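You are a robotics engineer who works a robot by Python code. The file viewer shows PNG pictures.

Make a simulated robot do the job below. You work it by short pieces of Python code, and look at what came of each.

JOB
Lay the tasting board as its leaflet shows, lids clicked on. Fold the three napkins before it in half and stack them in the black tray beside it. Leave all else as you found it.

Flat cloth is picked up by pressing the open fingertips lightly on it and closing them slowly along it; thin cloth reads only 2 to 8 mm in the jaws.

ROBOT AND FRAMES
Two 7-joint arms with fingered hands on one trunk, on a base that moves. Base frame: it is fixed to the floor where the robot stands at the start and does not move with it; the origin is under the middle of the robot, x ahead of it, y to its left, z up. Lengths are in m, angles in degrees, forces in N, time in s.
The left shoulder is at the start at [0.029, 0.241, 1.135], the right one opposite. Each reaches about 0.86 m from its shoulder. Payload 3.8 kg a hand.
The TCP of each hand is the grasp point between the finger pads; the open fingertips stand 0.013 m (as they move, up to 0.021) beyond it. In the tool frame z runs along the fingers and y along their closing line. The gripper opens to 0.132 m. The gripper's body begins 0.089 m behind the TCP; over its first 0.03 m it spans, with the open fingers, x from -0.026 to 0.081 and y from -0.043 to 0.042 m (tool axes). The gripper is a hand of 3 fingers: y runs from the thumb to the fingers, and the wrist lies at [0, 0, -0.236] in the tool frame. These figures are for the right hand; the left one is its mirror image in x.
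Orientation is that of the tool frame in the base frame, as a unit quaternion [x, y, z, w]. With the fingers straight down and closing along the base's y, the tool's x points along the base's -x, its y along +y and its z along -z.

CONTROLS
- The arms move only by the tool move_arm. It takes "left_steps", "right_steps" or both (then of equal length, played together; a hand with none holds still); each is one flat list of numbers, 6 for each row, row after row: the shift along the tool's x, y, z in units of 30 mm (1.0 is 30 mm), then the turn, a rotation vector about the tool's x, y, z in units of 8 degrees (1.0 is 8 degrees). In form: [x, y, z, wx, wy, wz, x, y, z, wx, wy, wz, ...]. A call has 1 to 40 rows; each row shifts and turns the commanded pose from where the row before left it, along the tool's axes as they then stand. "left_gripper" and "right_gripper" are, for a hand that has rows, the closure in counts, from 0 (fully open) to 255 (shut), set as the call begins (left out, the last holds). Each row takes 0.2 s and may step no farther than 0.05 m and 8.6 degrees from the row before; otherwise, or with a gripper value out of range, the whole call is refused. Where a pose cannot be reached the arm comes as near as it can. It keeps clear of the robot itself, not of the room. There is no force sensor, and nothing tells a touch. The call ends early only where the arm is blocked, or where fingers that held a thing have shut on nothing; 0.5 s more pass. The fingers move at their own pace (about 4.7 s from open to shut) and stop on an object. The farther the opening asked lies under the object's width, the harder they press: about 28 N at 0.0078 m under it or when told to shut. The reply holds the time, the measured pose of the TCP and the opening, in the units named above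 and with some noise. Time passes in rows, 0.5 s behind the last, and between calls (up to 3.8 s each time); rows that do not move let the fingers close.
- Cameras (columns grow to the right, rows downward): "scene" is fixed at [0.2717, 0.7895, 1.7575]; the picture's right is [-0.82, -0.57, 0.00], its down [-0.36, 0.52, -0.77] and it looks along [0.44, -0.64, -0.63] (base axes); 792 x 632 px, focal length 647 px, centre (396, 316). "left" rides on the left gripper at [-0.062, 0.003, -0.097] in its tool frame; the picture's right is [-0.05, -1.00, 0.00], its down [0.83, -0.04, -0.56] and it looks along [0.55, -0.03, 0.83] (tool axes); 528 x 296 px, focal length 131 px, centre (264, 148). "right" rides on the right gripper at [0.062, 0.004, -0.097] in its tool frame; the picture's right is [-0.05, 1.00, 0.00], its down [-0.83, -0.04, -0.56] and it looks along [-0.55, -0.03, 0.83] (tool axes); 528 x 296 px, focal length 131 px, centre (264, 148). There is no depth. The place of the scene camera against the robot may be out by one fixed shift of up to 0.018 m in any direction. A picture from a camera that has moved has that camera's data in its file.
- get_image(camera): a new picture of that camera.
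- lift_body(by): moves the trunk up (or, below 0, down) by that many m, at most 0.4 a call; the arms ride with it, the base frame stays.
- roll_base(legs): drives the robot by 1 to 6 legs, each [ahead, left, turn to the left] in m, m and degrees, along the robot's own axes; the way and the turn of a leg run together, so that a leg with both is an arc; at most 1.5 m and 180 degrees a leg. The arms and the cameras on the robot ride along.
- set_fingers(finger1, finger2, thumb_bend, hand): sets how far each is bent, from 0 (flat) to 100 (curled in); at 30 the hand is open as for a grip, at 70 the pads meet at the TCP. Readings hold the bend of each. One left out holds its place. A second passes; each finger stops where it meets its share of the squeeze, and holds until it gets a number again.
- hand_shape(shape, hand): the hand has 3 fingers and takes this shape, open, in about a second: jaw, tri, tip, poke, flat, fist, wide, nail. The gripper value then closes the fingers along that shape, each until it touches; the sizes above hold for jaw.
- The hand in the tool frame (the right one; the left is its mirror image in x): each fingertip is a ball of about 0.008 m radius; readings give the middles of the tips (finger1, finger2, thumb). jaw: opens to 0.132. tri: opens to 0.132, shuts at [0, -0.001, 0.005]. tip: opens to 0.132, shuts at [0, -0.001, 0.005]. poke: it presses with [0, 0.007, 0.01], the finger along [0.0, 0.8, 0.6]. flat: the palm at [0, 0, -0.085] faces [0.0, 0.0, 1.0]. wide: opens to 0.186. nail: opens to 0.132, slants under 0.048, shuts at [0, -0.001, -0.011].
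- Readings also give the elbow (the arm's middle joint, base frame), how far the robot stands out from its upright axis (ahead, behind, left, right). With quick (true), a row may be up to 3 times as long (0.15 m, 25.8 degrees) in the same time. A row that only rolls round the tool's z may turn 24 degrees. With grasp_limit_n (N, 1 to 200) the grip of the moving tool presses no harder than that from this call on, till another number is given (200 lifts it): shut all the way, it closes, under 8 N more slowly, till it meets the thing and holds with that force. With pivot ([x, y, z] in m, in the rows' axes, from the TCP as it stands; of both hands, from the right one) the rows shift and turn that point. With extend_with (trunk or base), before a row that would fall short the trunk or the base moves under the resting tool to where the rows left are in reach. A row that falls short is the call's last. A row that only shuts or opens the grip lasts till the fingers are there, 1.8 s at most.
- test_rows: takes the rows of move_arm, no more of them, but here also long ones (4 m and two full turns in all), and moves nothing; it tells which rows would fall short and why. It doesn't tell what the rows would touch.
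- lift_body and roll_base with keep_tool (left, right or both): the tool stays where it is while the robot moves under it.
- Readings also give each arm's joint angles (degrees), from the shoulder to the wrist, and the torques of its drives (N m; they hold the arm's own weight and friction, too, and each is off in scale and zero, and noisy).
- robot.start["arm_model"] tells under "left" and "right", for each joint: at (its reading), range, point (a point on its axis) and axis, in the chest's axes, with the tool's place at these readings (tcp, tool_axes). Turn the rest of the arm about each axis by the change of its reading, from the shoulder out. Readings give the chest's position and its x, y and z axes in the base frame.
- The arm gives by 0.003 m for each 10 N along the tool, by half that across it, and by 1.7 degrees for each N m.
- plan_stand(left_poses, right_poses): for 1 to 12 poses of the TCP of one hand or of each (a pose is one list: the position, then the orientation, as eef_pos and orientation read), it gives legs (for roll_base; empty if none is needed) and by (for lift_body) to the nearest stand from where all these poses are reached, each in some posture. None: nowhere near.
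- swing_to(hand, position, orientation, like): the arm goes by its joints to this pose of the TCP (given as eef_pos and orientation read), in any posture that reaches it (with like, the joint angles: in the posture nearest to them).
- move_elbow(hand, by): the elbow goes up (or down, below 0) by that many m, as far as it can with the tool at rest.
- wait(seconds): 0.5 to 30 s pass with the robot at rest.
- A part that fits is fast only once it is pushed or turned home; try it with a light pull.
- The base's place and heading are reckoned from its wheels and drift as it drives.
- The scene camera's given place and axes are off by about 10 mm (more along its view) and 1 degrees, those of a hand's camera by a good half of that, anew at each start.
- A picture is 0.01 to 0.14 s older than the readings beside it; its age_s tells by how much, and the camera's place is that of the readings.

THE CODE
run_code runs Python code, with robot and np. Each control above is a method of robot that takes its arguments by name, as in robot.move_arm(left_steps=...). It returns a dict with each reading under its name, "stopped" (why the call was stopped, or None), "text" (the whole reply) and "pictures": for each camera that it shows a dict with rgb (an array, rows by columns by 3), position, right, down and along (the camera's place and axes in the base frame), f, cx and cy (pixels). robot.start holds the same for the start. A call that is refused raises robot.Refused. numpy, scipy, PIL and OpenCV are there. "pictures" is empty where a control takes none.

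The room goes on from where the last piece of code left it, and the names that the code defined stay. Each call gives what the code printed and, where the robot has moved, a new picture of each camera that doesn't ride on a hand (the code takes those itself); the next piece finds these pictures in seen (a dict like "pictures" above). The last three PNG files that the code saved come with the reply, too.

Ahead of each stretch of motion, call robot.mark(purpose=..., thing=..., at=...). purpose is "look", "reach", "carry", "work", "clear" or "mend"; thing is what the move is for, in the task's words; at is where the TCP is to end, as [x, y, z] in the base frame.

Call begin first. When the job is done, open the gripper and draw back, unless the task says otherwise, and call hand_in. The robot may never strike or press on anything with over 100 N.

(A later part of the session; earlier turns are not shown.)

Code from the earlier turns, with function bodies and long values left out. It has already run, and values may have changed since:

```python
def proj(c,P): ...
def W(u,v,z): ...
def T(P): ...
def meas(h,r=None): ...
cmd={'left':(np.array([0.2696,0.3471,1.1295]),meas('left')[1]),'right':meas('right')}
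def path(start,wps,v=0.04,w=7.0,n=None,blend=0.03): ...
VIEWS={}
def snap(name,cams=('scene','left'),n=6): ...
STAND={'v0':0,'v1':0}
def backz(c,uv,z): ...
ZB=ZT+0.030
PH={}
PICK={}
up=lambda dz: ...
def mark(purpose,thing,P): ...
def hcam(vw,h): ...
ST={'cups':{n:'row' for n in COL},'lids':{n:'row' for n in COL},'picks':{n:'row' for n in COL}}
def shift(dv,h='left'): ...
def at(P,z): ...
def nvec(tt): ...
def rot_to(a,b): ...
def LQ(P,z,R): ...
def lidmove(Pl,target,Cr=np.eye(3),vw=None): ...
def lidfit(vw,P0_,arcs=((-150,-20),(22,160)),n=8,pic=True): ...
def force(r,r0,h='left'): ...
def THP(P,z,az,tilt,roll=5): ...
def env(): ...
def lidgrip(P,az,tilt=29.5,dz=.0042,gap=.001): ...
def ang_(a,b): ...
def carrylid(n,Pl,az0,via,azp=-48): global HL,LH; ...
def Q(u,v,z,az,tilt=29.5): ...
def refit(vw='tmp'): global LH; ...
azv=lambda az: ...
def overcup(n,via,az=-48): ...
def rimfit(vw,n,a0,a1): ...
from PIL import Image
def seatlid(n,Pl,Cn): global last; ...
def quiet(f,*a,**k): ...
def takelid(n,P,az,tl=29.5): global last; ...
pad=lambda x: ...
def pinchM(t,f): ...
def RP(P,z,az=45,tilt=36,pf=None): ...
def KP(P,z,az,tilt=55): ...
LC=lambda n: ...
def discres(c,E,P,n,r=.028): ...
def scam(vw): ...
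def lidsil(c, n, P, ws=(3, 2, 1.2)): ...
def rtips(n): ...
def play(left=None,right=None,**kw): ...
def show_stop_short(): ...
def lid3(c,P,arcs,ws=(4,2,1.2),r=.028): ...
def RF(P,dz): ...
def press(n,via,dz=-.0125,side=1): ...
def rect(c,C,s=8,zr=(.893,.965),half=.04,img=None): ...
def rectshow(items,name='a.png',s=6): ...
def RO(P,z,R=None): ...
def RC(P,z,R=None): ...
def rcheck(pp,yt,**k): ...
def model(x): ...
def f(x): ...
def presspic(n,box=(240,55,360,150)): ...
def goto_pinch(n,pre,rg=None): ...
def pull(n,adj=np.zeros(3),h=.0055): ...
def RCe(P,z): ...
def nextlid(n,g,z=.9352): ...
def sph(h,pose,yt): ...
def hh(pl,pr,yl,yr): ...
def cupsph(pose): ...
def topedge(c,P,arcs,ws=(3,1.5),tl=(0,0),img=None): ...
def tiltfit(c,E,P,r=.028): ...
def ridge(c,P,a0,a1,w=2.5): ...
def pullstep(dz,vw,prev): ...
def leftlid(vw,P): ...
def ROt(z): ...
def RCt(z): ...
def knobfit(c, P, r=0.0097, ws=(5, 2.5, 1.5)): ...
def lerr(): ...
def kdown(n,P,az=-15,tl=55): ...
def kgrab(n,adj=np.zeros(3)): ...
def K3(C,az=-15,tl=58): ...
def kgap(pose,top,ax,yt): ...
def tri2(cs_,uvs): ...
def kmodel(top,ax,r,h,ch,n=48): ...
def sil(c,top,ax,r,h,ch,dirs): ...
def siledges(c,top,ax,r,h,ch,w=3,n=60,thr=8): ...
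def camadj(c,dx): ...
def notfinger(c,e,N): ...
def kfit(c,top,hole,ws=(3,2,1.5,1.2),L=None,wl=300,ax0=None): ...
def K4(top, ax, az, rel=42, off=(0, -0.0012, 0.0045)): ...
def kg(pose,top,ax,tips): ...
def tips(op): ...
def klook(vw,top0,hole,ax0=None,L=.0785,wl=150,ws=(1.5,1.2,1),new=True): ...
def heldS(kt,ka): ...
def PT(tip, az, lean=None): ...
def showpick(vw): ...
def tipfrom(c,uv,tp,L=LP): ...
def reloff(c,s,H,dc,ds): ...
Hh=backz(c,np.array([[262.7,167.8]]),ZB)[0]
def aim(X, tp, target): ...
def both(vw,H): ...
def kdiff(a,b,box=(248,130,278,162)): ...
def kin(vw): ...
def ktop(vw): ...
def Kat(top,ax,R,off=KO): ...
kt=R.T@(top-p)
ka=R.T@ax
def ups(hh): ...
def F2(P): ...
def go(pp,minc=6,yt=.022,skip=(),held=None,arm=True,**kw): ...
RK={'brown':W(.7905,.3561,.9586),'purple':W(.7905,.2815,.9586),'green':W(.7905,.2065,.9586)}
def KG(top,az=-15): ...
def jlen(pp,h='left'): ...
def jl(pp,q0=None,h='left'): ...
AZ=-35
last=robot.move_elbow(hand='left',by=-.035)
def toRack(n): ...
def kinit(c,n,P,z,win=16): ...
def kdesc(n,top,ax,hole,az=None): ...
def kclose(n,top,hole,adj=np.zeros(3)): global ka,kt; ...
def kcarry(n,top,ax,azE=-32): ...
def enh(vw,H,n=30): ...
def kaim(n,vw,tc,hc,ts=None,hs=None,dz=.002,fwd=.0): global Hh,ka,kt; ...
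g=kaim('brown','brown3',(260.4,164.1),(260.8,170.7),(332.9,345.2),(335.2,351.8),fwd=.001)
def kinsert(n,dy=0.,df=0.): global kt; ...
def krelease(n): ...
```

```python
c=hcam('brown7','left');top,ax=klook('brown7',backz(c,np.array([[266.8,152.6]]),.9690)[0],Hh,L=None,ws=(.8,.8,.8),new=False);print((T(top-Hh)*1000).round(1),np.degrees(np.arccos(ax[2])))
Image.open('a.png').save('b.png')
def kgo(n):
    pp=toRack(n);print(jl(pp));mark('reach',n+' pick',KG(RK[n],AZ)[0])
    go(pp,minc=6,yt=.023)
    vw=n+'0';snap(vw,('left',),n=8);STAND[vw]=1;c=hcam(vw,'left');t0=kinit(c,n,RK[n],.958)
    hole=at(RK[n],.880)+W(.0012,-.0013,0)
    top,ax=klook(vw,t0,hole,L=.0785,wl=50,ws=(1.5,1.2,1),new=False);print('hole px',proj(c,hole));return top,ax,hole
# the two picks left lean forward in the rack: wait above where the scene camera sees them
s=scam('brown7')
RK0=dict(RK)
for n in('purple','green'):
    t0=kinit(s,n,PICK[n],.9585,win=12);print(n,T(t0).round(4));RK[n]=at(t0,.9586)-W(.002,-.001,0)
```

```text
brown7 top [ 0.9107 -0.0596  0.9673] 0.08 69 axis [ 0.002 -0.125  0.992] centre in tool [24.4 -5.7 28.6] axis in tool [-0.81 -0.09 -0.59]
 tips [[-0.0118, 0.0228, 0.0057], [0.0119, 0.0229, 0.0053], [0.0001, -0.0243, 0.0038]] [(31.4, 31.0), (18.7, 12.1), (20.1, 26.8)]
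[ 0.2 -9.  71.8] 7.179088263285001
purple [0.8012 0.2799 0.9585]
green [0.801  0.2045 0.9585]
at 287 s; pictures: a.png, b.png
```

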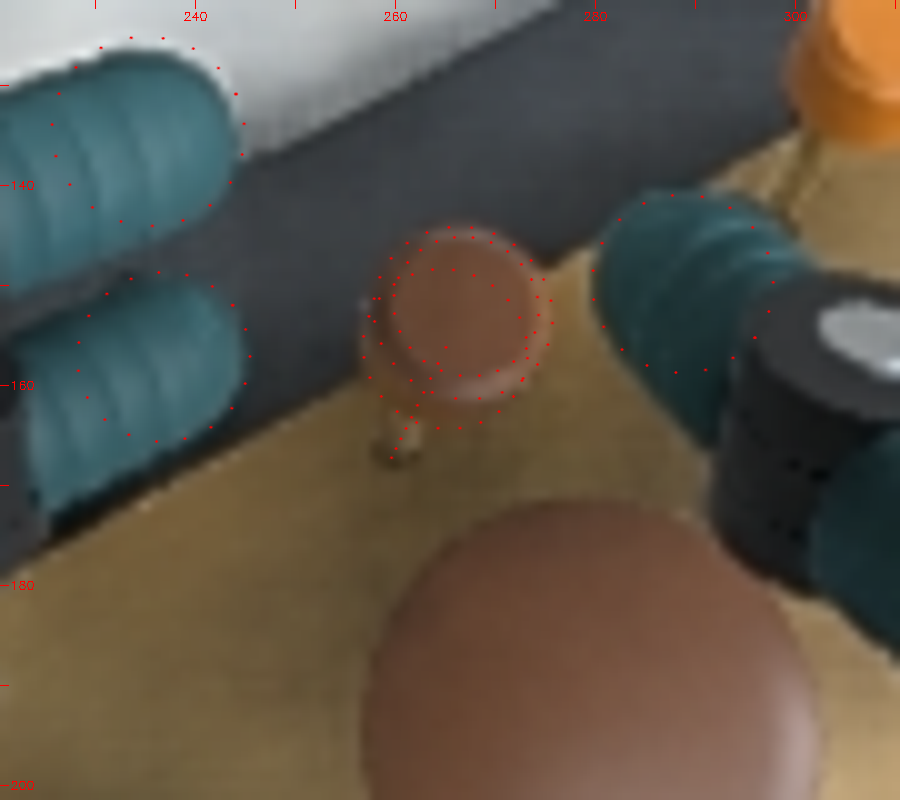

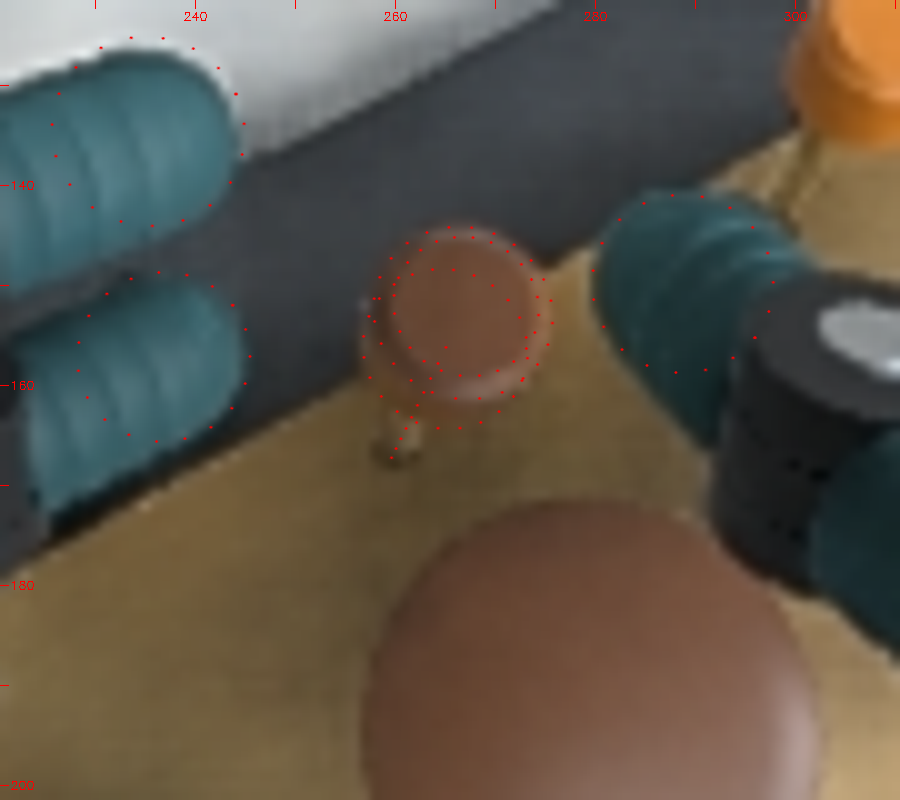

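```python
def kgo(n):
    pp=toRack(n);print(jl(pp));mark('reach',n+' pick',KG(RK[n],AZ)[0])
    go(pp,minc=6,yt=.023)
    vw=n+'0';snap(vw,('left',),n=8);STAND[vw]=1;c=hcam(vw,'left');t0=kinit(c,n,RK[n],.958)
    hole=at(RK0[n],.880)+W(.0012,-.0013,0)
    top,ax=klook(vw,t0,hole,L=.0785,wl=50,ws=(1.5,1.2,1),new=False);print('hole px',proj(c,hole));return top,ax,hole
top,ax,hole=kgo('purple')
```

```text
{'n': 10, 'sum': 295, 'mx': 10, 'lim': 21, 'q': [7, 70, 30, 119, -88, 62, -105], 'ez': (0.998, 1.035), 'el': [0.38, 0.46, 1.02]}
  pred q [   7.   70.   30.  119.  -88.   62. -105.] elbow [0.375 0.461 1.018]
  clear 10 rows [(12, 'knobpurple', 10), (15, 'knobbrown', 1), (17, 'stickbrown', 1), (18, 'stickpurple', 10)]
t 289.5 stopped: None
left uvz [0.7975 0.283  0.9839] err mm [0.9 0.6 1. ] deg 0.50 open 0.0305 bend [61.0, 61.0, 61.0] 
   q [9.7, 67.0, 30.4, 118.4, -90.1, 66.0, -105.6] elbow [0.381 0.454 1.002]
purple0 top [0.7992 0.2822 0.9592] 0.14 74 axis [0.095 0.026 0.995] centre in tool [25.8 -0.5 21.6] axis in tool [-0.82  0.08 -0.56]
 tips [[-0.0118, 0.0228, 0.0057], [0.0119, 0.0229, 0.0053], [0.0001, -0.0243, 0.0038]] [(27.4, 32.8), (11.7, 13.5), (19.3, 20.2)]
hole px [263.6303 172.2663]
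at 289 s; pictures: scene, a.png
```

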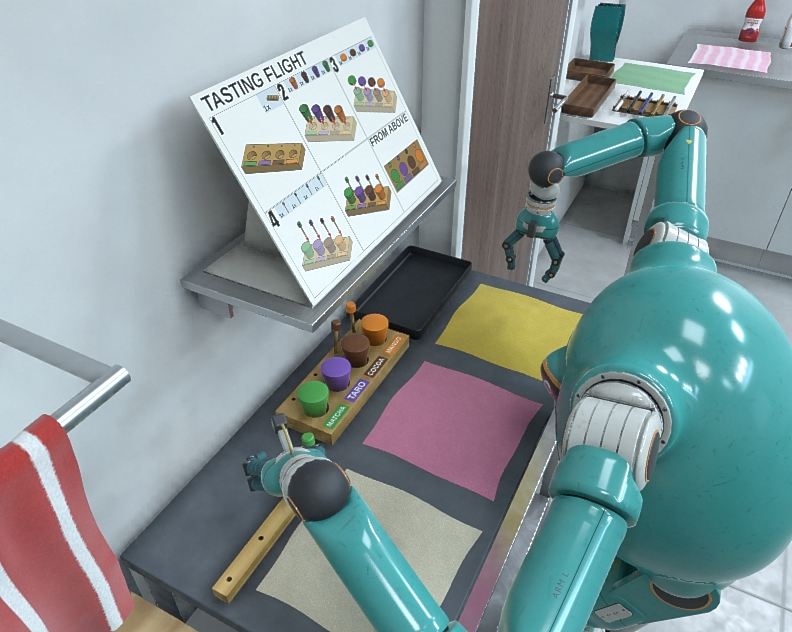

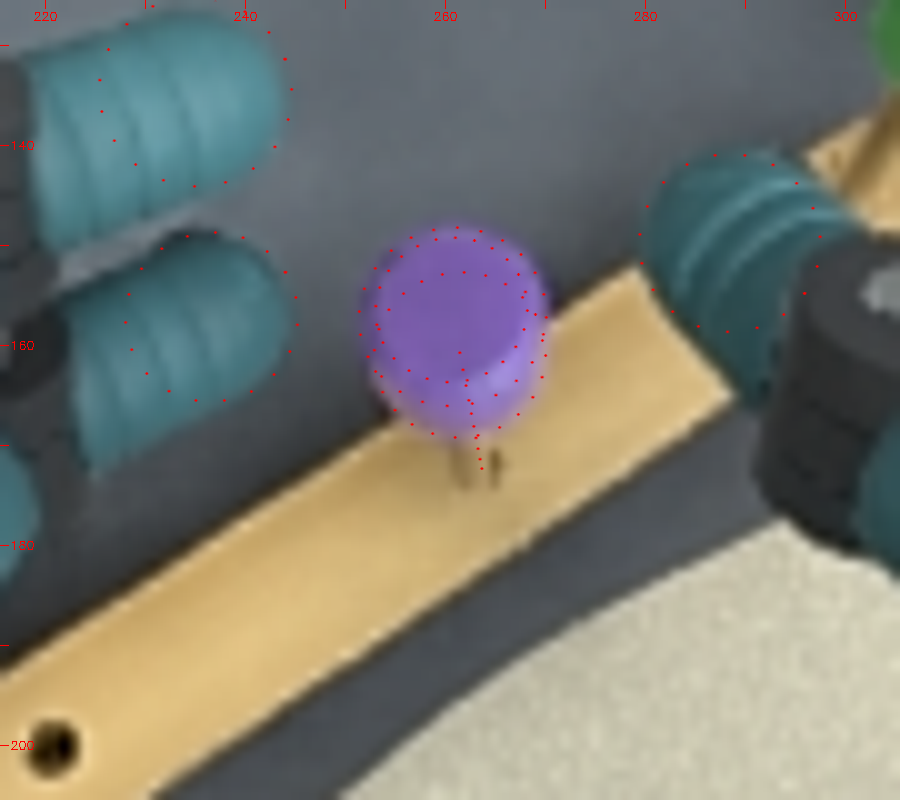

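```python
hole=backz(hcam('purple0','left'),np.array([[263.1,172.2]]),.880)[0];ax=(top-hole)/np.linalg.norm(top-hole)
def ktake(n,top,ax,hole):
    top,ax=kdesc(n,top,ax,hole);p,R=meas('left');cc=R.T@(top-.009*ax-p);adj=cc-np.array([.0002,.0003,.0028]);print('adj',adj*1000)
    assert np.linalg.norm(adj)<.003
    if np.linalg.norm(adj)<.0008: adj=adj*0
    top,ax=kclose(n,top,hole,adj);Image.open('a.png').save('b.png');kcarry(n,top,ax);enh(n+'3',PH[n])
ktake('purple',top,ax,hole)
```

```text
gaps [9.4 6.  2.3 2.3 2.7]
  pred q [  10.   67.   26.  116.  -90.   67. -105.] elbow [0.384 0.453 1.001]
  clear 5 rows [(39, 'knobgreen', 5), (46, 'stickgreen', 5), (49, 'rack', 5), (110, 'shelf', 1)]
t 290.9 stopped: None
left uvz [0.7966 0.2831 0.9533] err mm [ 1.  -0.2  1. ] deg 0.71 open 0.024 bend [63.0, 63.0, 63.0] 
   q [10.1, 67.0, 26.3, 116.0, -89.7, 66.4, -105.5] elbow [0.384 0.453 1.   ]
purple1 top [0.7997 0.2818 0.9582] 0.12 80 axis [0.094 0.012 0.995] centre in tool [1.3 0.4 4.6] axis in tool [-0.8   0.01 -0.6 ]
 tips [[-0.0133, 0.0189, 0.0055], [0.0122, 0.0202, 0.0051], [-0.0006, -0.02, 0.0033]] [(3.6, 2.3), (3.0, -17.9), (2.4, -6.8)]
adj [1.0987 0.0723 1.8346]
t 292.2 stopped: None
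left uvz [0.797  0.2826 0.951 ] err mm [ 1.  -0.2  0.7] deg 0.71 open 0.0158 bend [66.0, 66.0, 65.0] 
   q [10.2, 66.9, 25.9, 116.0, -89.9, 66.1, -105.5] elbow [0.384 0.452 0.999]
purple2 top [0.7999 0.2811 0.9597] 0.14 62 axis [0.095 0.003 0.995] centre in tool [-1.5 -0.1  2.1] axis in tool [-0.8 -0.  -0.6]
 tips [[-0.0125, 0.0154, 0.0051], [0.0122, 0.0149, 0.0044], [-0.0001, -0.0169, 0.0034]] [(-0.1, -2.0), (0.3, -21.4), (-1.2, -10.9)]
{'n': 16, 'sum': 286, 'mx': 8, 'lim': 24, 'q': [62, 52, -25, 117, -131, 71, -62], 'ez': (0.987, 1.026), 'el': [0.6, 0.35, 0.99]}
  pred q [  62.   52.  -25.  117. -131.   71.  -62.] elbow [0.602 0.345 0.994]
  clear 16 rows [(9, 'board', 16), (23, 'lidgreen', 13), (23, 'lidpurple', 16), (24, 'cupgreen', 13)]
t 295.8 stopped: None
left uvz [0.9126 0.022  0.9865] err mm [ 0.2 -0.6  1. ] deg 0.50 open 0.015 bend [66.0, 66.0, 65.0] 
   q [61.6, 50.2, -23.7, 117.5, -132.3, 72.0, -63.4] elbow [0.602 0.34  0.987]
[[-0.0125, 0.0154, 0.0051], [0.0121, 0.0137, 0.0051], [-0.0001, -0.0169, 0.0034]]
[260.4 171.3] [315.1 374.3]
model tip [260.4 167.2] [313.7 368.9] hole [260.4 171.3] [315.1 374.3] knob [-0.5807 -0.0505 -1.1577] 0.14
at 296 s; pictures: scene, b.png, a.png
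```

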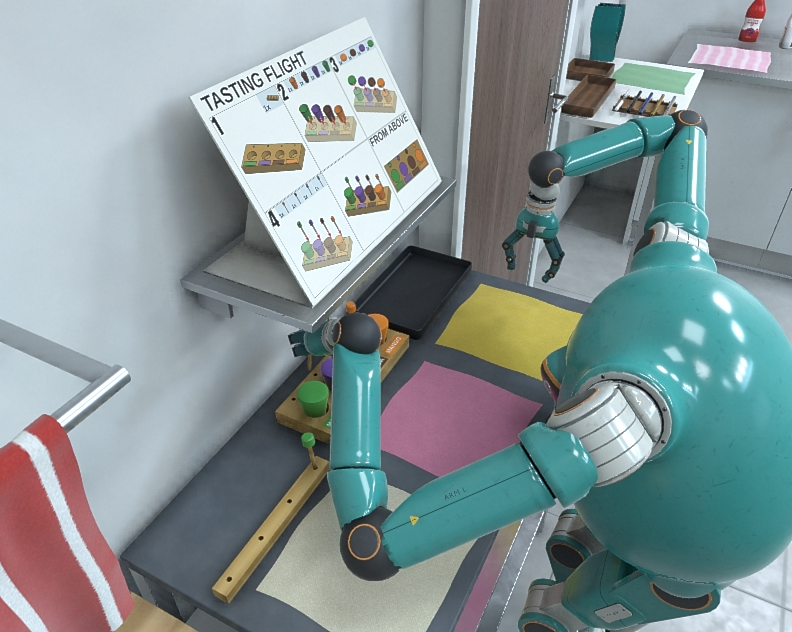

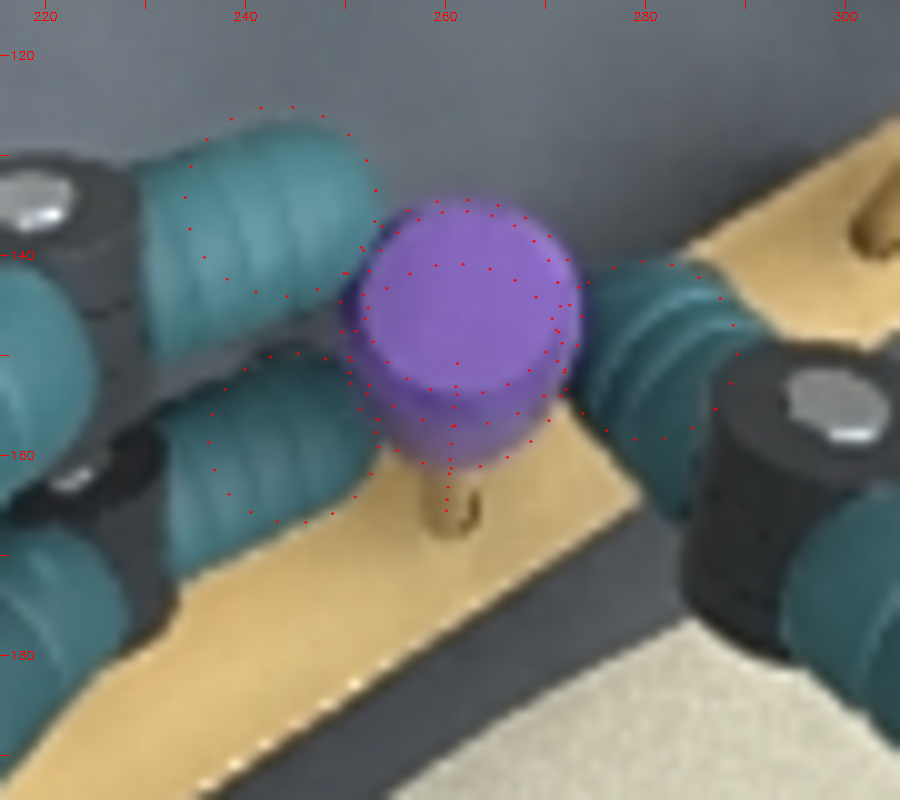

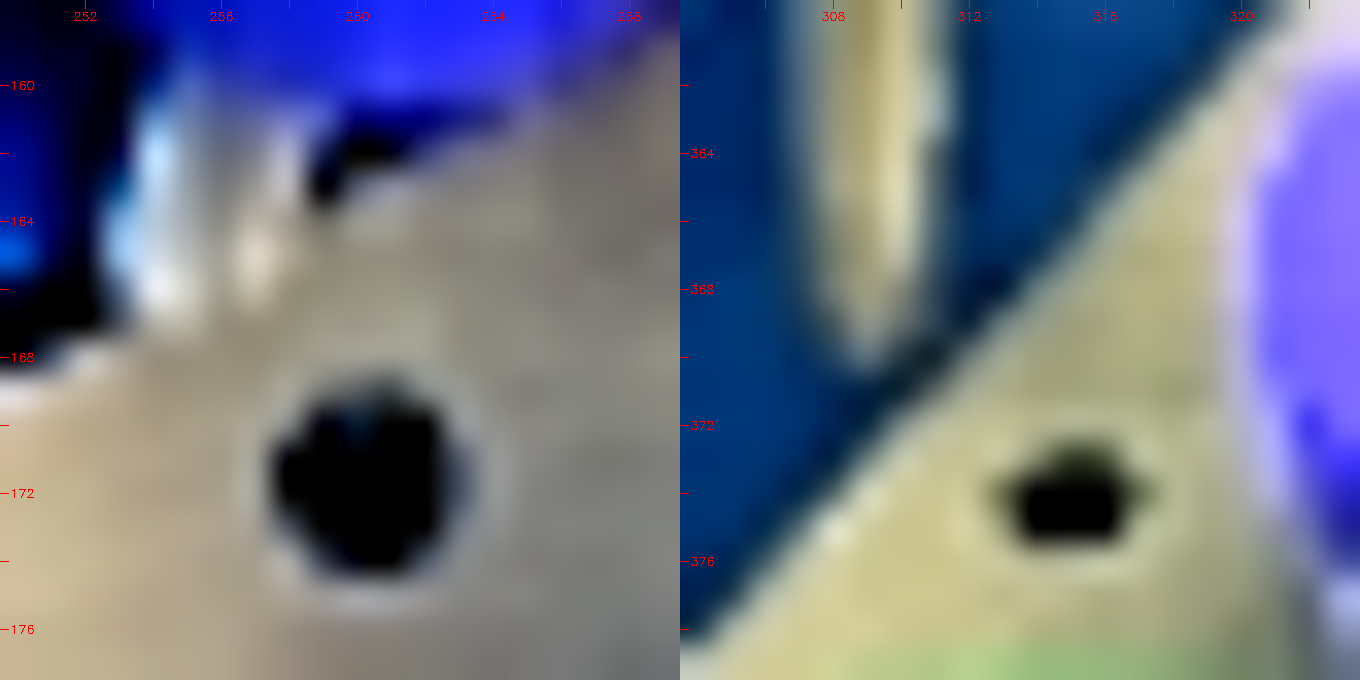

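```python
g=kaim('purple','purple3',(255.4,165.2),(260.2,171.6),(309.2,368.7),(315.0,374.2),fwd=.001,dz=.0015)
go(path(cmd['left'],[g],n=3),minc=10,yt=.016)
print(last['left_fingertips'])
snap('purple4',('scene','left'),n=4);STAND['purple4']=1;enh('purple4',PH['purple'])
```

```text
hand cam [ 9.7  2.6 12.3] [-0.072 -0.061  0.995]
both [ 9.9  2.7 12.4] [-0.14 -0.08  0.21  0.01]
  pred q [  60.   50.  -22.  116. -128.   71.  -63.] elbow [0.597 0.342 0.981]
  clear 3 rows [(26, 'lidpurple', 3), (34, 'cuppurple', 3), (35, 'lidgreen', 3), (41, 'knobbrown', 2)]
t 296.8 stopped: None
left uvz [0.9098 0.0244 0.9764] err mm [0.5 0.1 1.2] deg 0.49 open 0.015 bend [66.0, 66.0, 65.0] 
   q [60.0, 50.1, -22.0, 115.8, -127.7, 70.8, -63.3] elbow [0.596 0.343 0.981]
[[-0.0125, 0.0154, 0.0051], [0.0121, 0.0137, 0.0051], [-0.0001, -0.0169, 0.0034]]
model tip [255.7 165.1] [315.  373.8] hole [255.4 166.1] [315.1 374.3] knob [ 0.4182 -0.8438  0.9609] 0.11
at 297 s; pictures: scene, a.png
```

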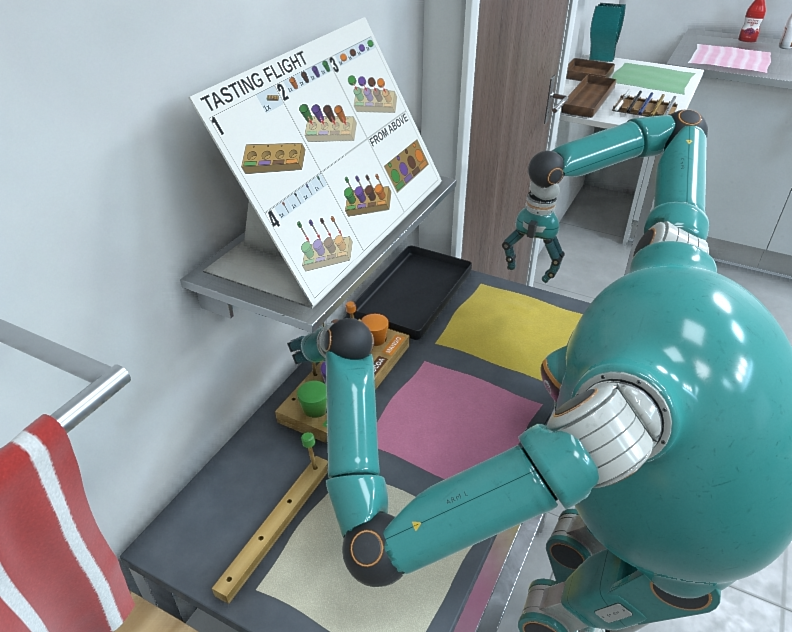

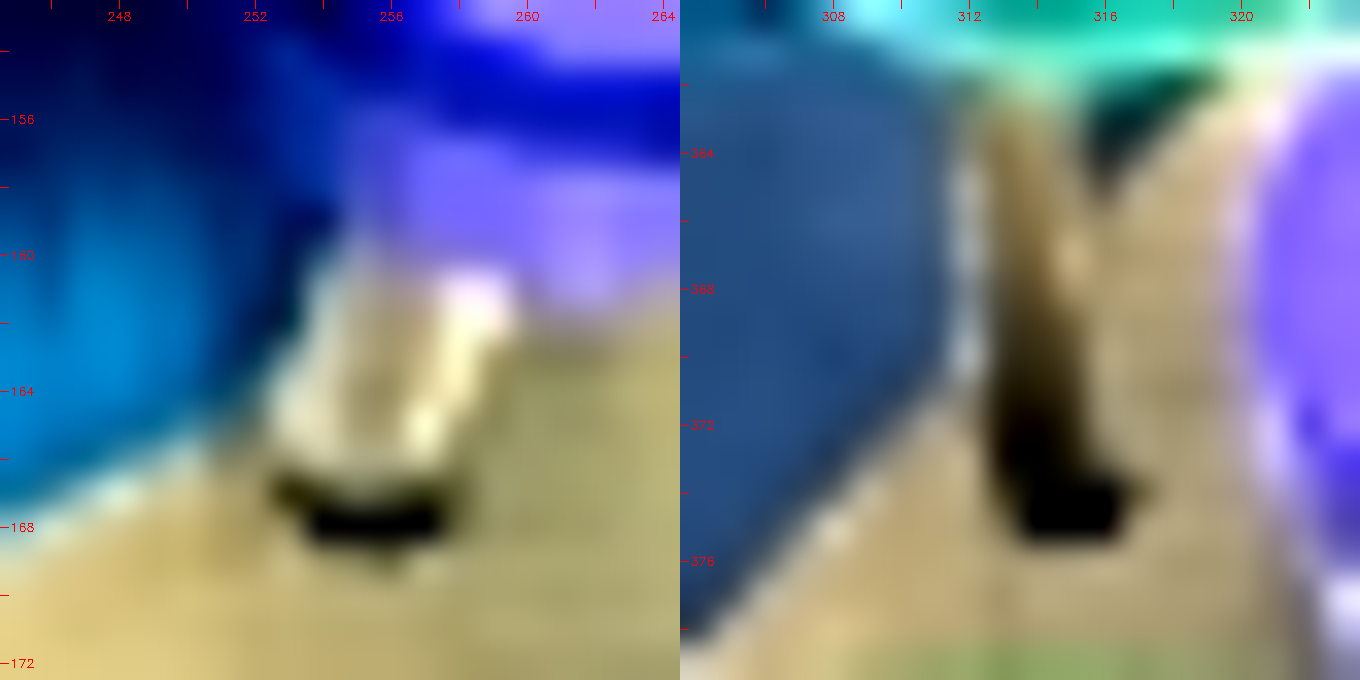

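```python
ok=kinsert('purple',dy=-.0006,df=-.0014)
```

```text
tip height 0.0017634137182646614
t 297.7 stopped: None
left uvz [0.9074 0.0244 0.9707] err mm [-0.4 -0.1  0.8] deg 0.36 open 0.015 bend [66.0, 66.0, 65.0] 
   q [59.2, 50.2, -22.2, 116.3, -128.3, 70.3, -63.2] elbow [0.593 0.344 0.979]
[[-0.0125, 0.0154, 0.0051], [0.0121, 0.0137, 0.0051], [-0.0001, -0.0169, 0.0034]] [ 2.3 -1.8 -0.3] (array([-8.6, -0.8, -3. ]), np.float64(0.12)) [-9.2758 -0.1824 -4.4313] [-0.0004 -0.0002  0.0008]
tip height -0.0039427527053453315
  pred q [  58.   50.  -23.  116. -129.   69.  -63.] elbow [0.59  0.344 0.973]
  clear 4 rows [(16, 'lidpurple', 4), (21, 'lidgreen', 4), (23, 'cuppurple', 4), (30, 'cupgreen', 4)]
t 298.7 stopped: None
left uvz [0.9075 0.0246 0.9596] err mm [-0.3  0.1  0.6] deg 0.36 open 0.015 bend [66.0, 66.0, 65.0] 
   q [58.0, 49.9, -22.7, 116.1, -129.3, 69.1, -63.5] elbow [0.589 0.344 0.973]
[[-0.0125, 0.0154, 0.0051], [0.0121, 0.0137, 0.0051], [-0.0001, -0.0169, 0.0034]] [ 1.8 -1.3 -0.3]
purple6 top [0.91   0.0227 0.9683] 0.12 56 axis [-0.013 -0.013  1.   ] centre in tool [-1.7 -0.1  2.6] axis in tool [-0.78 -0.11 -0.62]
 tips [[-0.0125, 0.0154, 0.0051], [0.0121, 0.0137, 0.0051], [-0.0001, -0.0169, 0.0034]] [(0.3, -3.7), (-0.1, -22.8), (-1.1, -9.0)]
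top-hole [-1.  -1.  72.9]
at 299 s; pictures: scene, a.png
```

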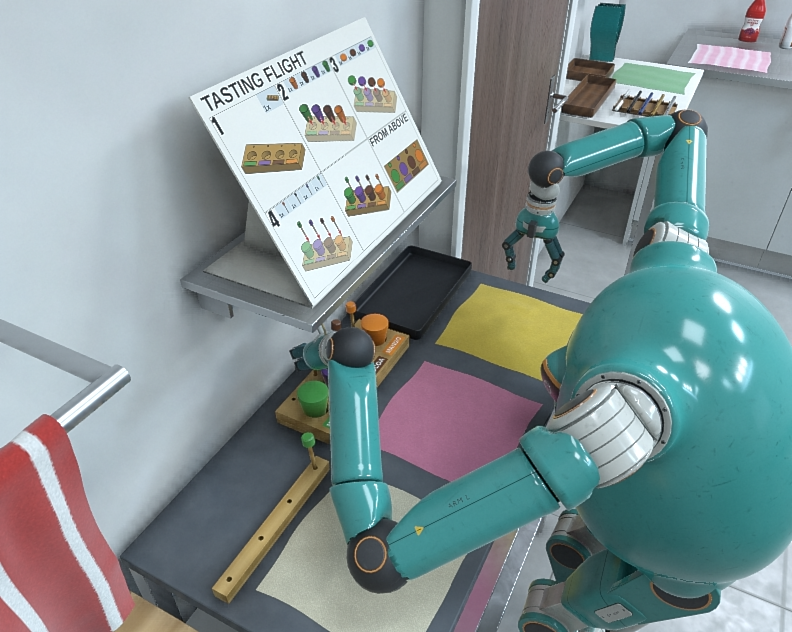

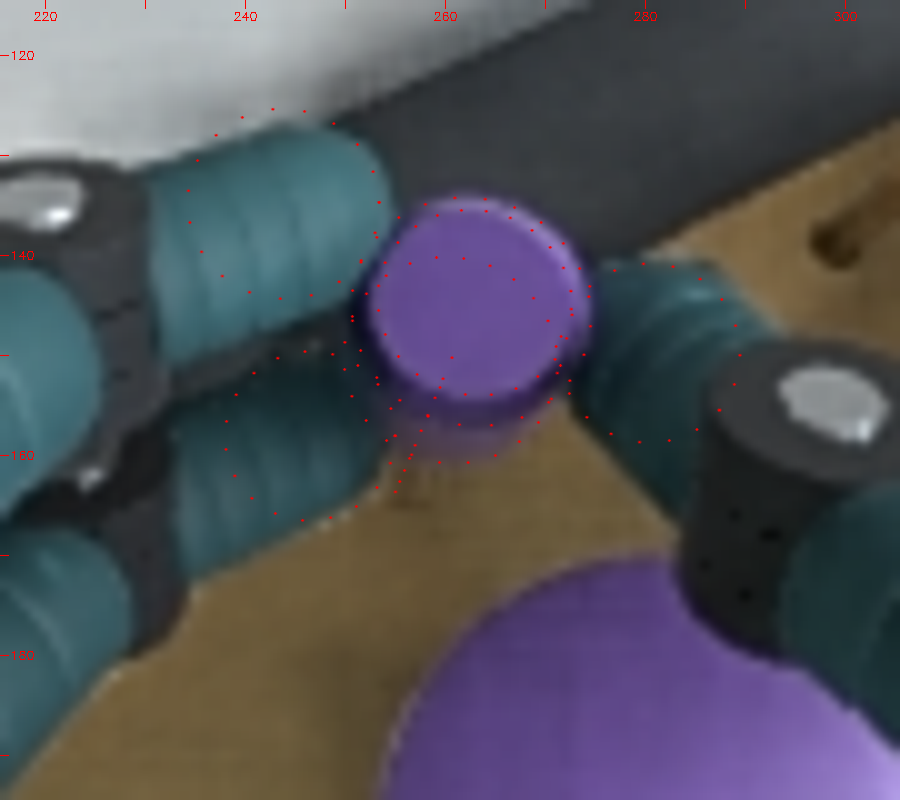

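```python
def krelease(n,d,dz):
    g=shift(d-up(dz));r0=last;r=play([g]*2,grasp_limit_n=1);print(force(r,r0),r['left_fingertips'],lerr())
    ST['picks'][n]='in';mark('clear',n+' pick',g[0]+up(.036))
    pp=[g,g,g]+[(g[0]+up(z),g[1]) for z in(.005,.015,.027,.036)]
    go(pp,minc=5,yt=.023,skip=('knob'+n,'stick'+n),lg=195,grasp_limit_n=5)
    vw=n+'7';snap(vw,('scene','left'),n=8);STAND[vw]=1;c=hcam(vw,'left');t0=kinit(c,n,Hh+up(.0738),Hh[2]+.0738,win=13)
    top,ax=klook(vw,t0,Hh,L=.074,wl=50,ws=(1,.8,.8),new=False);print('top-hole',(T(top-Hh)*1000).round(1),np.degrees(np.arccos(ax[2])).round(1))
krelease('purple',W(.001,.0015,0),.001)
```

```text
t 299.5 stopped: None
left uvz [0.9087 0.026  0.9587] err mm [-0.   0.   0.7] deg 0.49 open 0.0147 bend [66.0, 66.0, 65.0] 
   q [57.8, 50.0, -22.6, 115.8, -129.1, 68.7, -63.9] elbow [0.588 0.346 0.973]
[ 1.8 -1.9 -0.3] [[-0.0125, 0.0154, 0.0051], [0.0121, 0.0148, 0.0045], [-0.0001, -0.0169, 0.0034]] [-0.      0.      0.0007]
  pred q [  62.   51.  -21.  116. -126.   73.  -63.] elbow [0.602 0.343 0.992]
  clear 7 rows [(15, 'lidpurple', 1), (20, 'lidgreen', 1), (23, 'cuppurple', 1), (26, 'shelf', 7)]
t 302.2 stopped: None
left uvz [0.9083 0.0258 0.9951] err mm [-0.4 -0.2  1.1] deg 0.36 open 0.0297 bend [60.0, 60.0, 61.0] 
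   q [62.1, 51.2, -21.3, 116.2, -125.7, 72.5, -62.5] elbow [0.602 0.345 0.993]
purple7 top [0.9116 0.0238 0.9691] 0.08 75 axis [0.009 0.003 1.   ] centre in tool [25.2  3.1 24.4] axis in tool [-0.79 -0.08 -0.61]
 tips [[-0.0122, 0.0243, 0.0058], [0.0121, 0.0235, 0.0059], [0.0003, -0.0247, 0.004]] [(26.9, 30.1), (10.4, 10.9), (22.5, 25.3)]
top-hole [ 0.7  0.2 73.6] 0.5
at 302 s; pictures: scene, a.png
```

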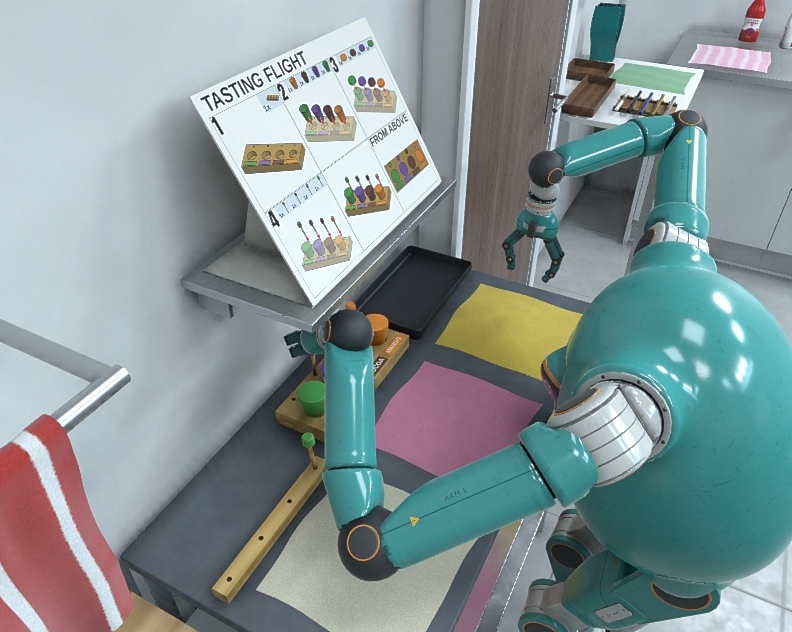

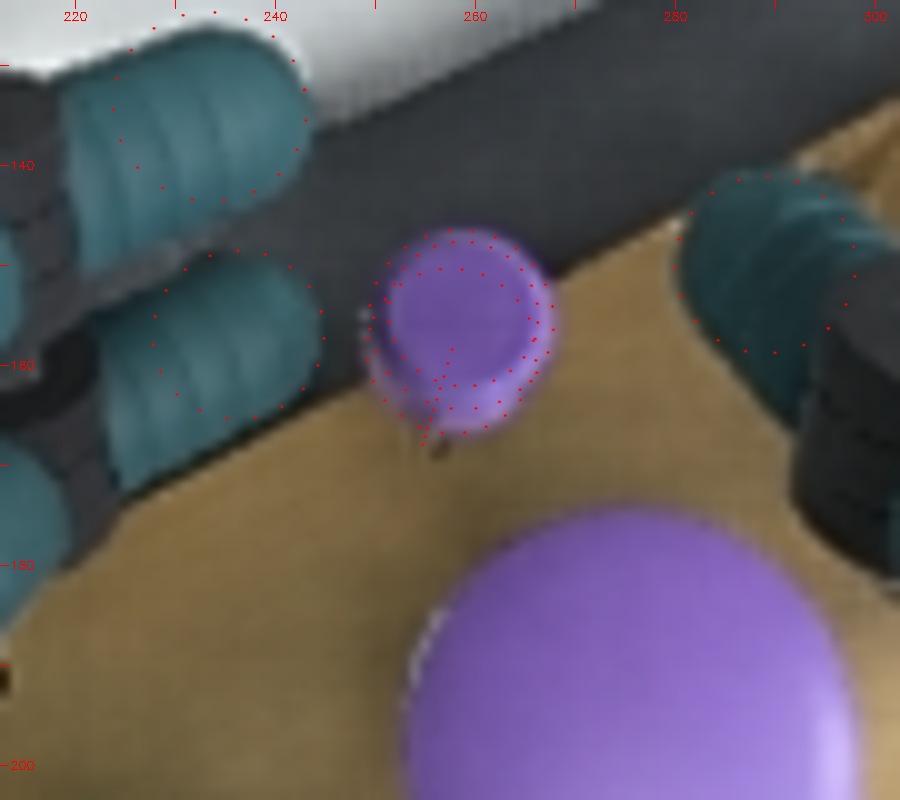

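```python
top,ax,hole=kgo('green')
```

```text
{'n': 7, 'sum': 189, 'mx': 11, 'lim': 15, 'q': [15, 72, 19, 129, -100, 60, -87], 'ez': (0.996, 1.031), 'el': [0.41, 0.46, 1.02]}
  pred q [  15.   72.   19.  129. -100.   60.  -87.] elbow [0.405 0.459 1.023]
  clear 7 rows [(12, 'knobgreen', 7), (17, 'knobpurple', 1), (18, 'stickgreen', 7), (21, 'stickpurple', 1)]
t 304.0 stopped: None
left uvz [0.797  0.2074 0.9832] err mm [0.6 0.4 0.3] deg 0.44 open 0.03 bend [60.0, 60.0, 61.0] 
   q [15.8, 69.2, 20.4, 129.0, -100.5, 62.4, -88.2] elbow [0.407 0.454 1.006]
green0 top [0.8002 0.2073 0.9582] 0.11 83 axis [0.108 0.026 0.994] centre in tool [25.6  0.9 22.3] axis in tool [-0.83  0.09 -0.55]
 tips [[-0.0122, 0.0243, 0.0058], [0.0121, 0.0235, 0.0059], [0.0003, -0.0247, 0.004]] [(28.0, 33.5), (11.0, 13.2), (20.4, 19.9)]
hole px [262.8777 172.2405]
at 304 s; pictures: scene, a.png
```

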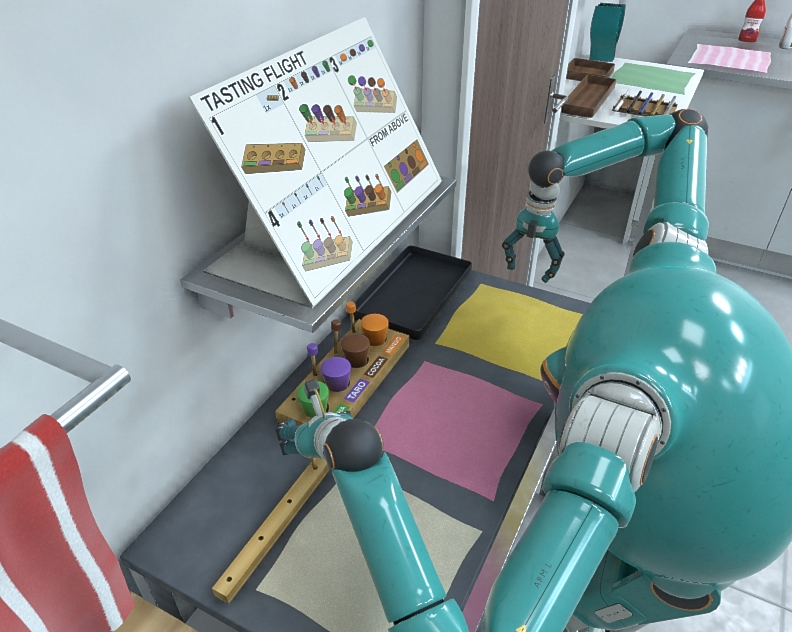

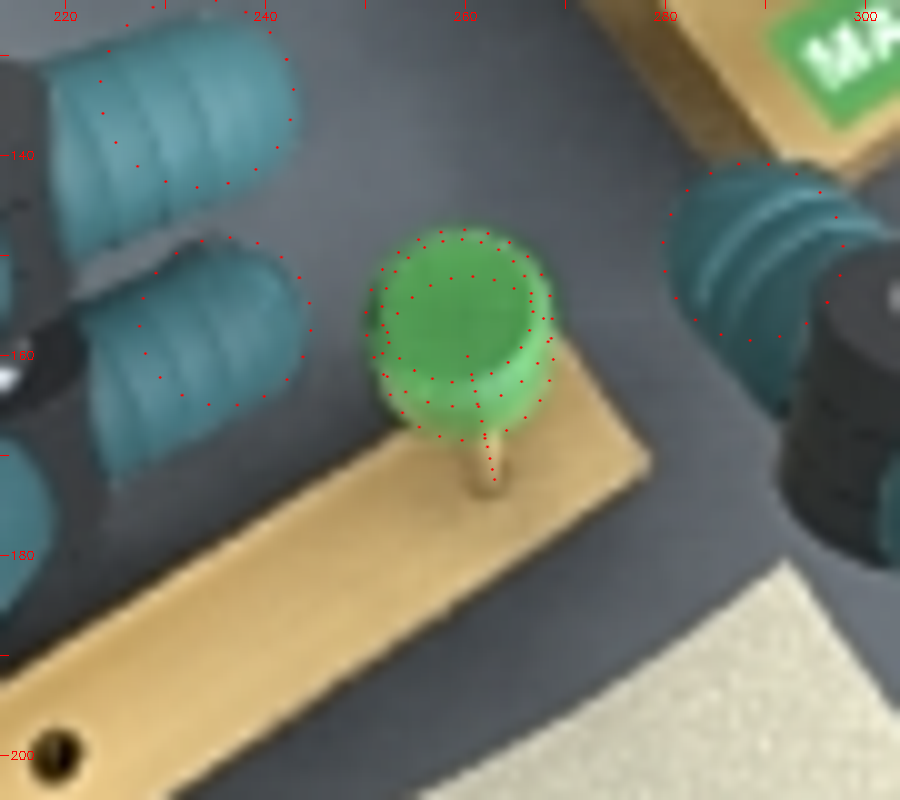

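```python
hole=backz(hcam('green0','left'),np.array([[262.3,172.1]]),.880)[0];ax=(top-hole)/np.linalg.norm(top-hole)
def ktake(n,top,ax,hole):
    top,ax=kdesc(n,top,ax,hole);p,R=meas('left');cc=R.T@(top-.009*ax-p);adj=cc-np.array([.0005,.0003,.0032]);print('adj',adj*1000)
    assert np.linalg.norm(adj)<.003
    if np.linalg.norm(adj)<.0008: adj=adj*0
    top,ax=kclose(n,top,hole,adj*.7);Image.open('a.png').save('b.png');kcarry(n,top,ax);enh(n+'3',PH[n])
ktake('green',top,ax,hole)
```

```text
gaps [9.2 6.  2.4 2.3 2.7]
  pred q [ 17.  70.  16. 126. -98.  64. -88.] elbow [0.414 0.453 1.006]
  clear 5 rows [(48, 'rack', 5), (67, 'board', 5), (81, 'lidgreen', 5), (84, 'cupgreen', 5)]
t 305.4 stopped: None
left uvz [0.7976 0.2087 0.9524] err mm [1.  0.3 0.7] deg 0.45 open 0.023 bend [63.0, 63.0, 63.0] 
   q [17.2, 69.7, 15.6, 125.6, -98.8, 63.3, -88.4] elbow [0.414 0.453 1.007]
green1 top [0.8001 0.2072 0.9591] 0.14 78 axis [0.097 0.017 0.995] centre in tool [ 0.1 -0.3  3.2] axis in tool [-0.79  0.01 -0.62]
 tips [[-0.0128, 0.019, 0.0055], [0.0123, 0.0198, 0.0054], [-0.0002, -0.0199, 0.0038]] [(3.8, -0.1), (3.6, -19.8), (1.6, -9.2)]
adj [-0.3576 -0.6232  0.009 ]
t 306.8 stopped: None
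left uvz [0.7975 0.2087 0.9524] err mm [0.9 0.3 0.7] deg 0.41 open 0.0135 bend [66.0, 66.0, 66.0] 
   q [17.2, 69.7, 15.6, 125.6, -98.8, 63.4, -88.4] elbow [0.414 0.453 1.008]
green2 top [0.8012 0.2077 0.9595] 0.1 47 axis [0.11  0.023 0.994] centre in tool [-0.6  0.7  3.4] axis in tool [-0.79  0.02 -0.61]
 tips [[-0.0123, 0.0155, 0.0046], [0.0123, 0.015, 0.0052], [0.0004, -0.0165, 0.0042]] [(-1.0, -0.2), (-0.8, -20.1), (-0.9, -10.6)]
{'n': 12, 'sum': 195, 'mx': 10, 'lim': 13, 'q': [56, 61, -18, 117, -121, 66, -70], 'ez': (0.996, 1.029), 'el': [0.56, 0.39, 1.01]}
  pred q [  56.   61.  -18.  117. -121.   66.  -70.] elbow [0.564 0.392 1.01 ]
  clear 12 rows [(9, 'board', 12), (20, 'lidgreen', 12), (22, 'cupgreen', 12), (27, 'shelf', 10)]
t 309.7 stopped: None
left uvz [0.9117 0.0951 0.9885] err mm [ 0.1 -0.7  1.5] deg 0.29 open 0.0135 bend [66.0, 66.0, 66.0] 
   q [55.1, 60.0, -16.7, 116.8, -122.0, 66.9, -70.9] elbow [0.564 0.389 1.005]
[[-0.0123, 0.0155, 0.0046], [0.0123, 0.015, 0.0052], [0.0004, -0.0165, 0.0042]]
[260.4 170.2] [293.2 398.7]
model tip [260.8 166.1] [291.9 393. ] hole [260.4 170.2] [293.2 398.7] knob [ 0.2616  0.085  -0.3725] 0.13
at 310 s; pictures: scene, b.png, a.png
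```

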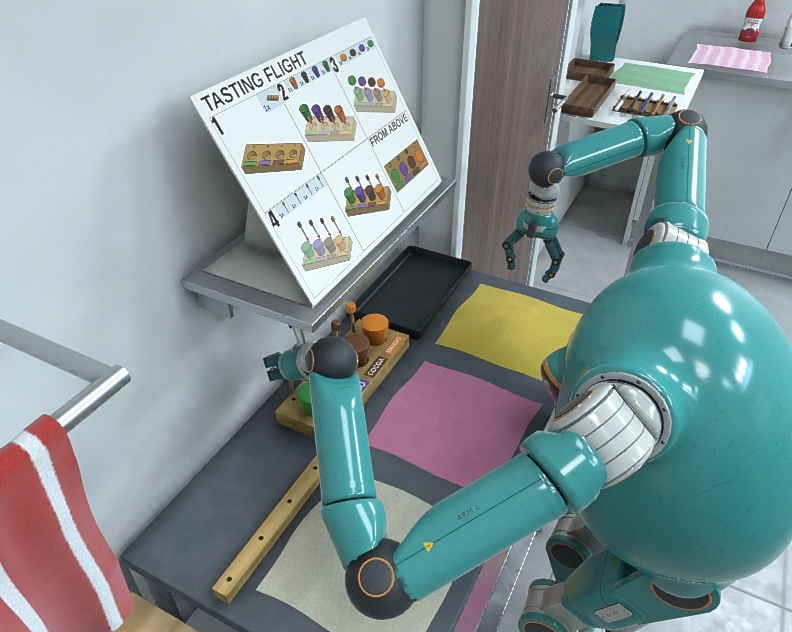

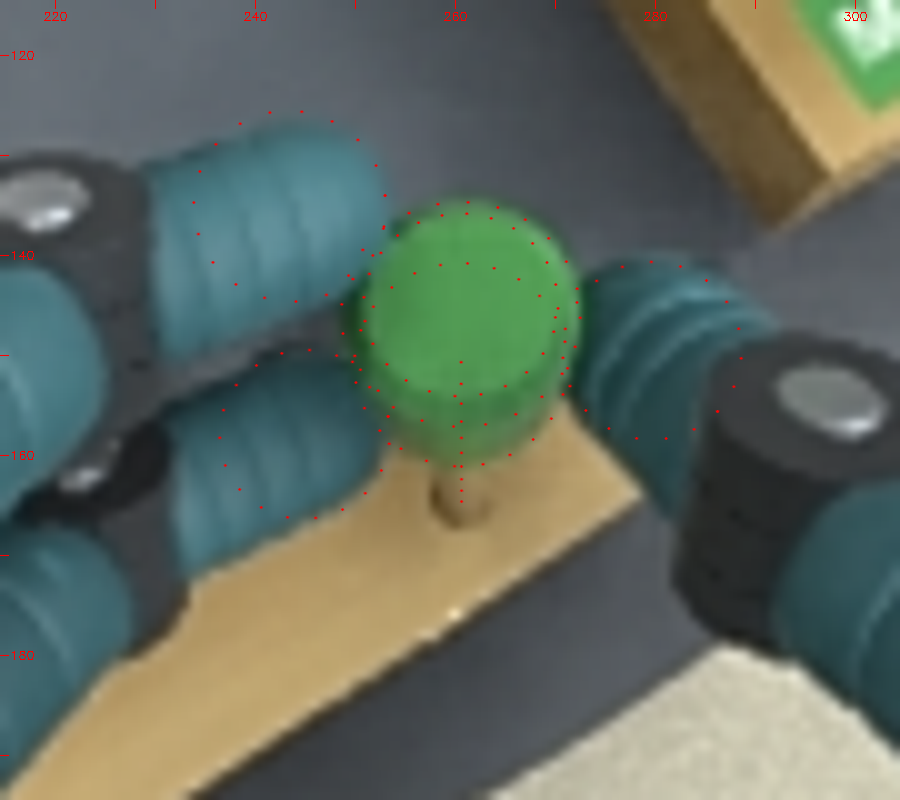

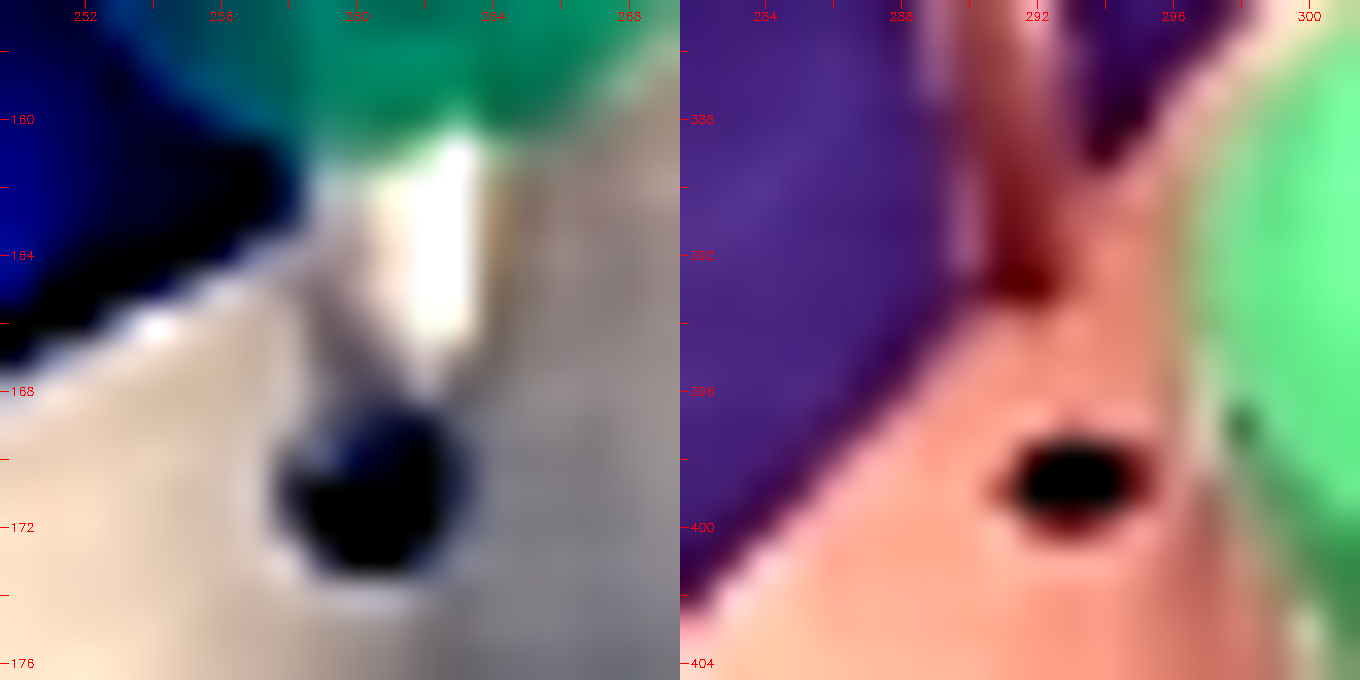

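```python
g=kaim('green','green3',(261.3,166.0),(260.4,170.8),(291.7,392.5),(293.0,398.7),fwd=.0004,dz=.0015)
go(path(cmd['left'],[g],n=3),minc=10,yt=.016)
print(last['left_fingertips'])
snap('green4',('scene','left'),n=4);STAND['green4']=1;enh('green4',PH['green'])
```

```text
hand cam [ 3.8 -3.7 11.3] [0.001 0.009 1.   ]
both [ 3.9 -3.7 11. ] [-0.07 -0.03  0.09 -0.  ]
  pred q [  54.   60.  -17.  117. -123.   66.  -71.] elbow [0.558 0.391 1.001]
  clear 3 rows [(27, 'lidgreen', 3), (35, 'cupgreen', 3), (36, 'shelf', 1), (41, 'knobpurple', 1)]
t 310.7 stopped: None
left uvz [0.9085 0.0986 0.9786] err mm [0.4 0.  1.4] deg 0.30 open 0.0138 bend [66.0, 66.0, 66.0] 
   q [53.4, 60.3, -16.8, 117.6, -123.0, 66.1, -71.1] elbow [0.557 0.391 1.001]
[[-0.0123, 0.0155, 0.0046], [0.0123, 0.015, 0.0052], [0.0004, -0.0165, 0.0042]]
model tip [261.3 166. ] [292.8 399. ] hole [261.9 165.9] [293.2 398.7] knob [ 0.5033 -0.1187  1.0195] 0.14
at 311 s; pictures: scene, a.png
```

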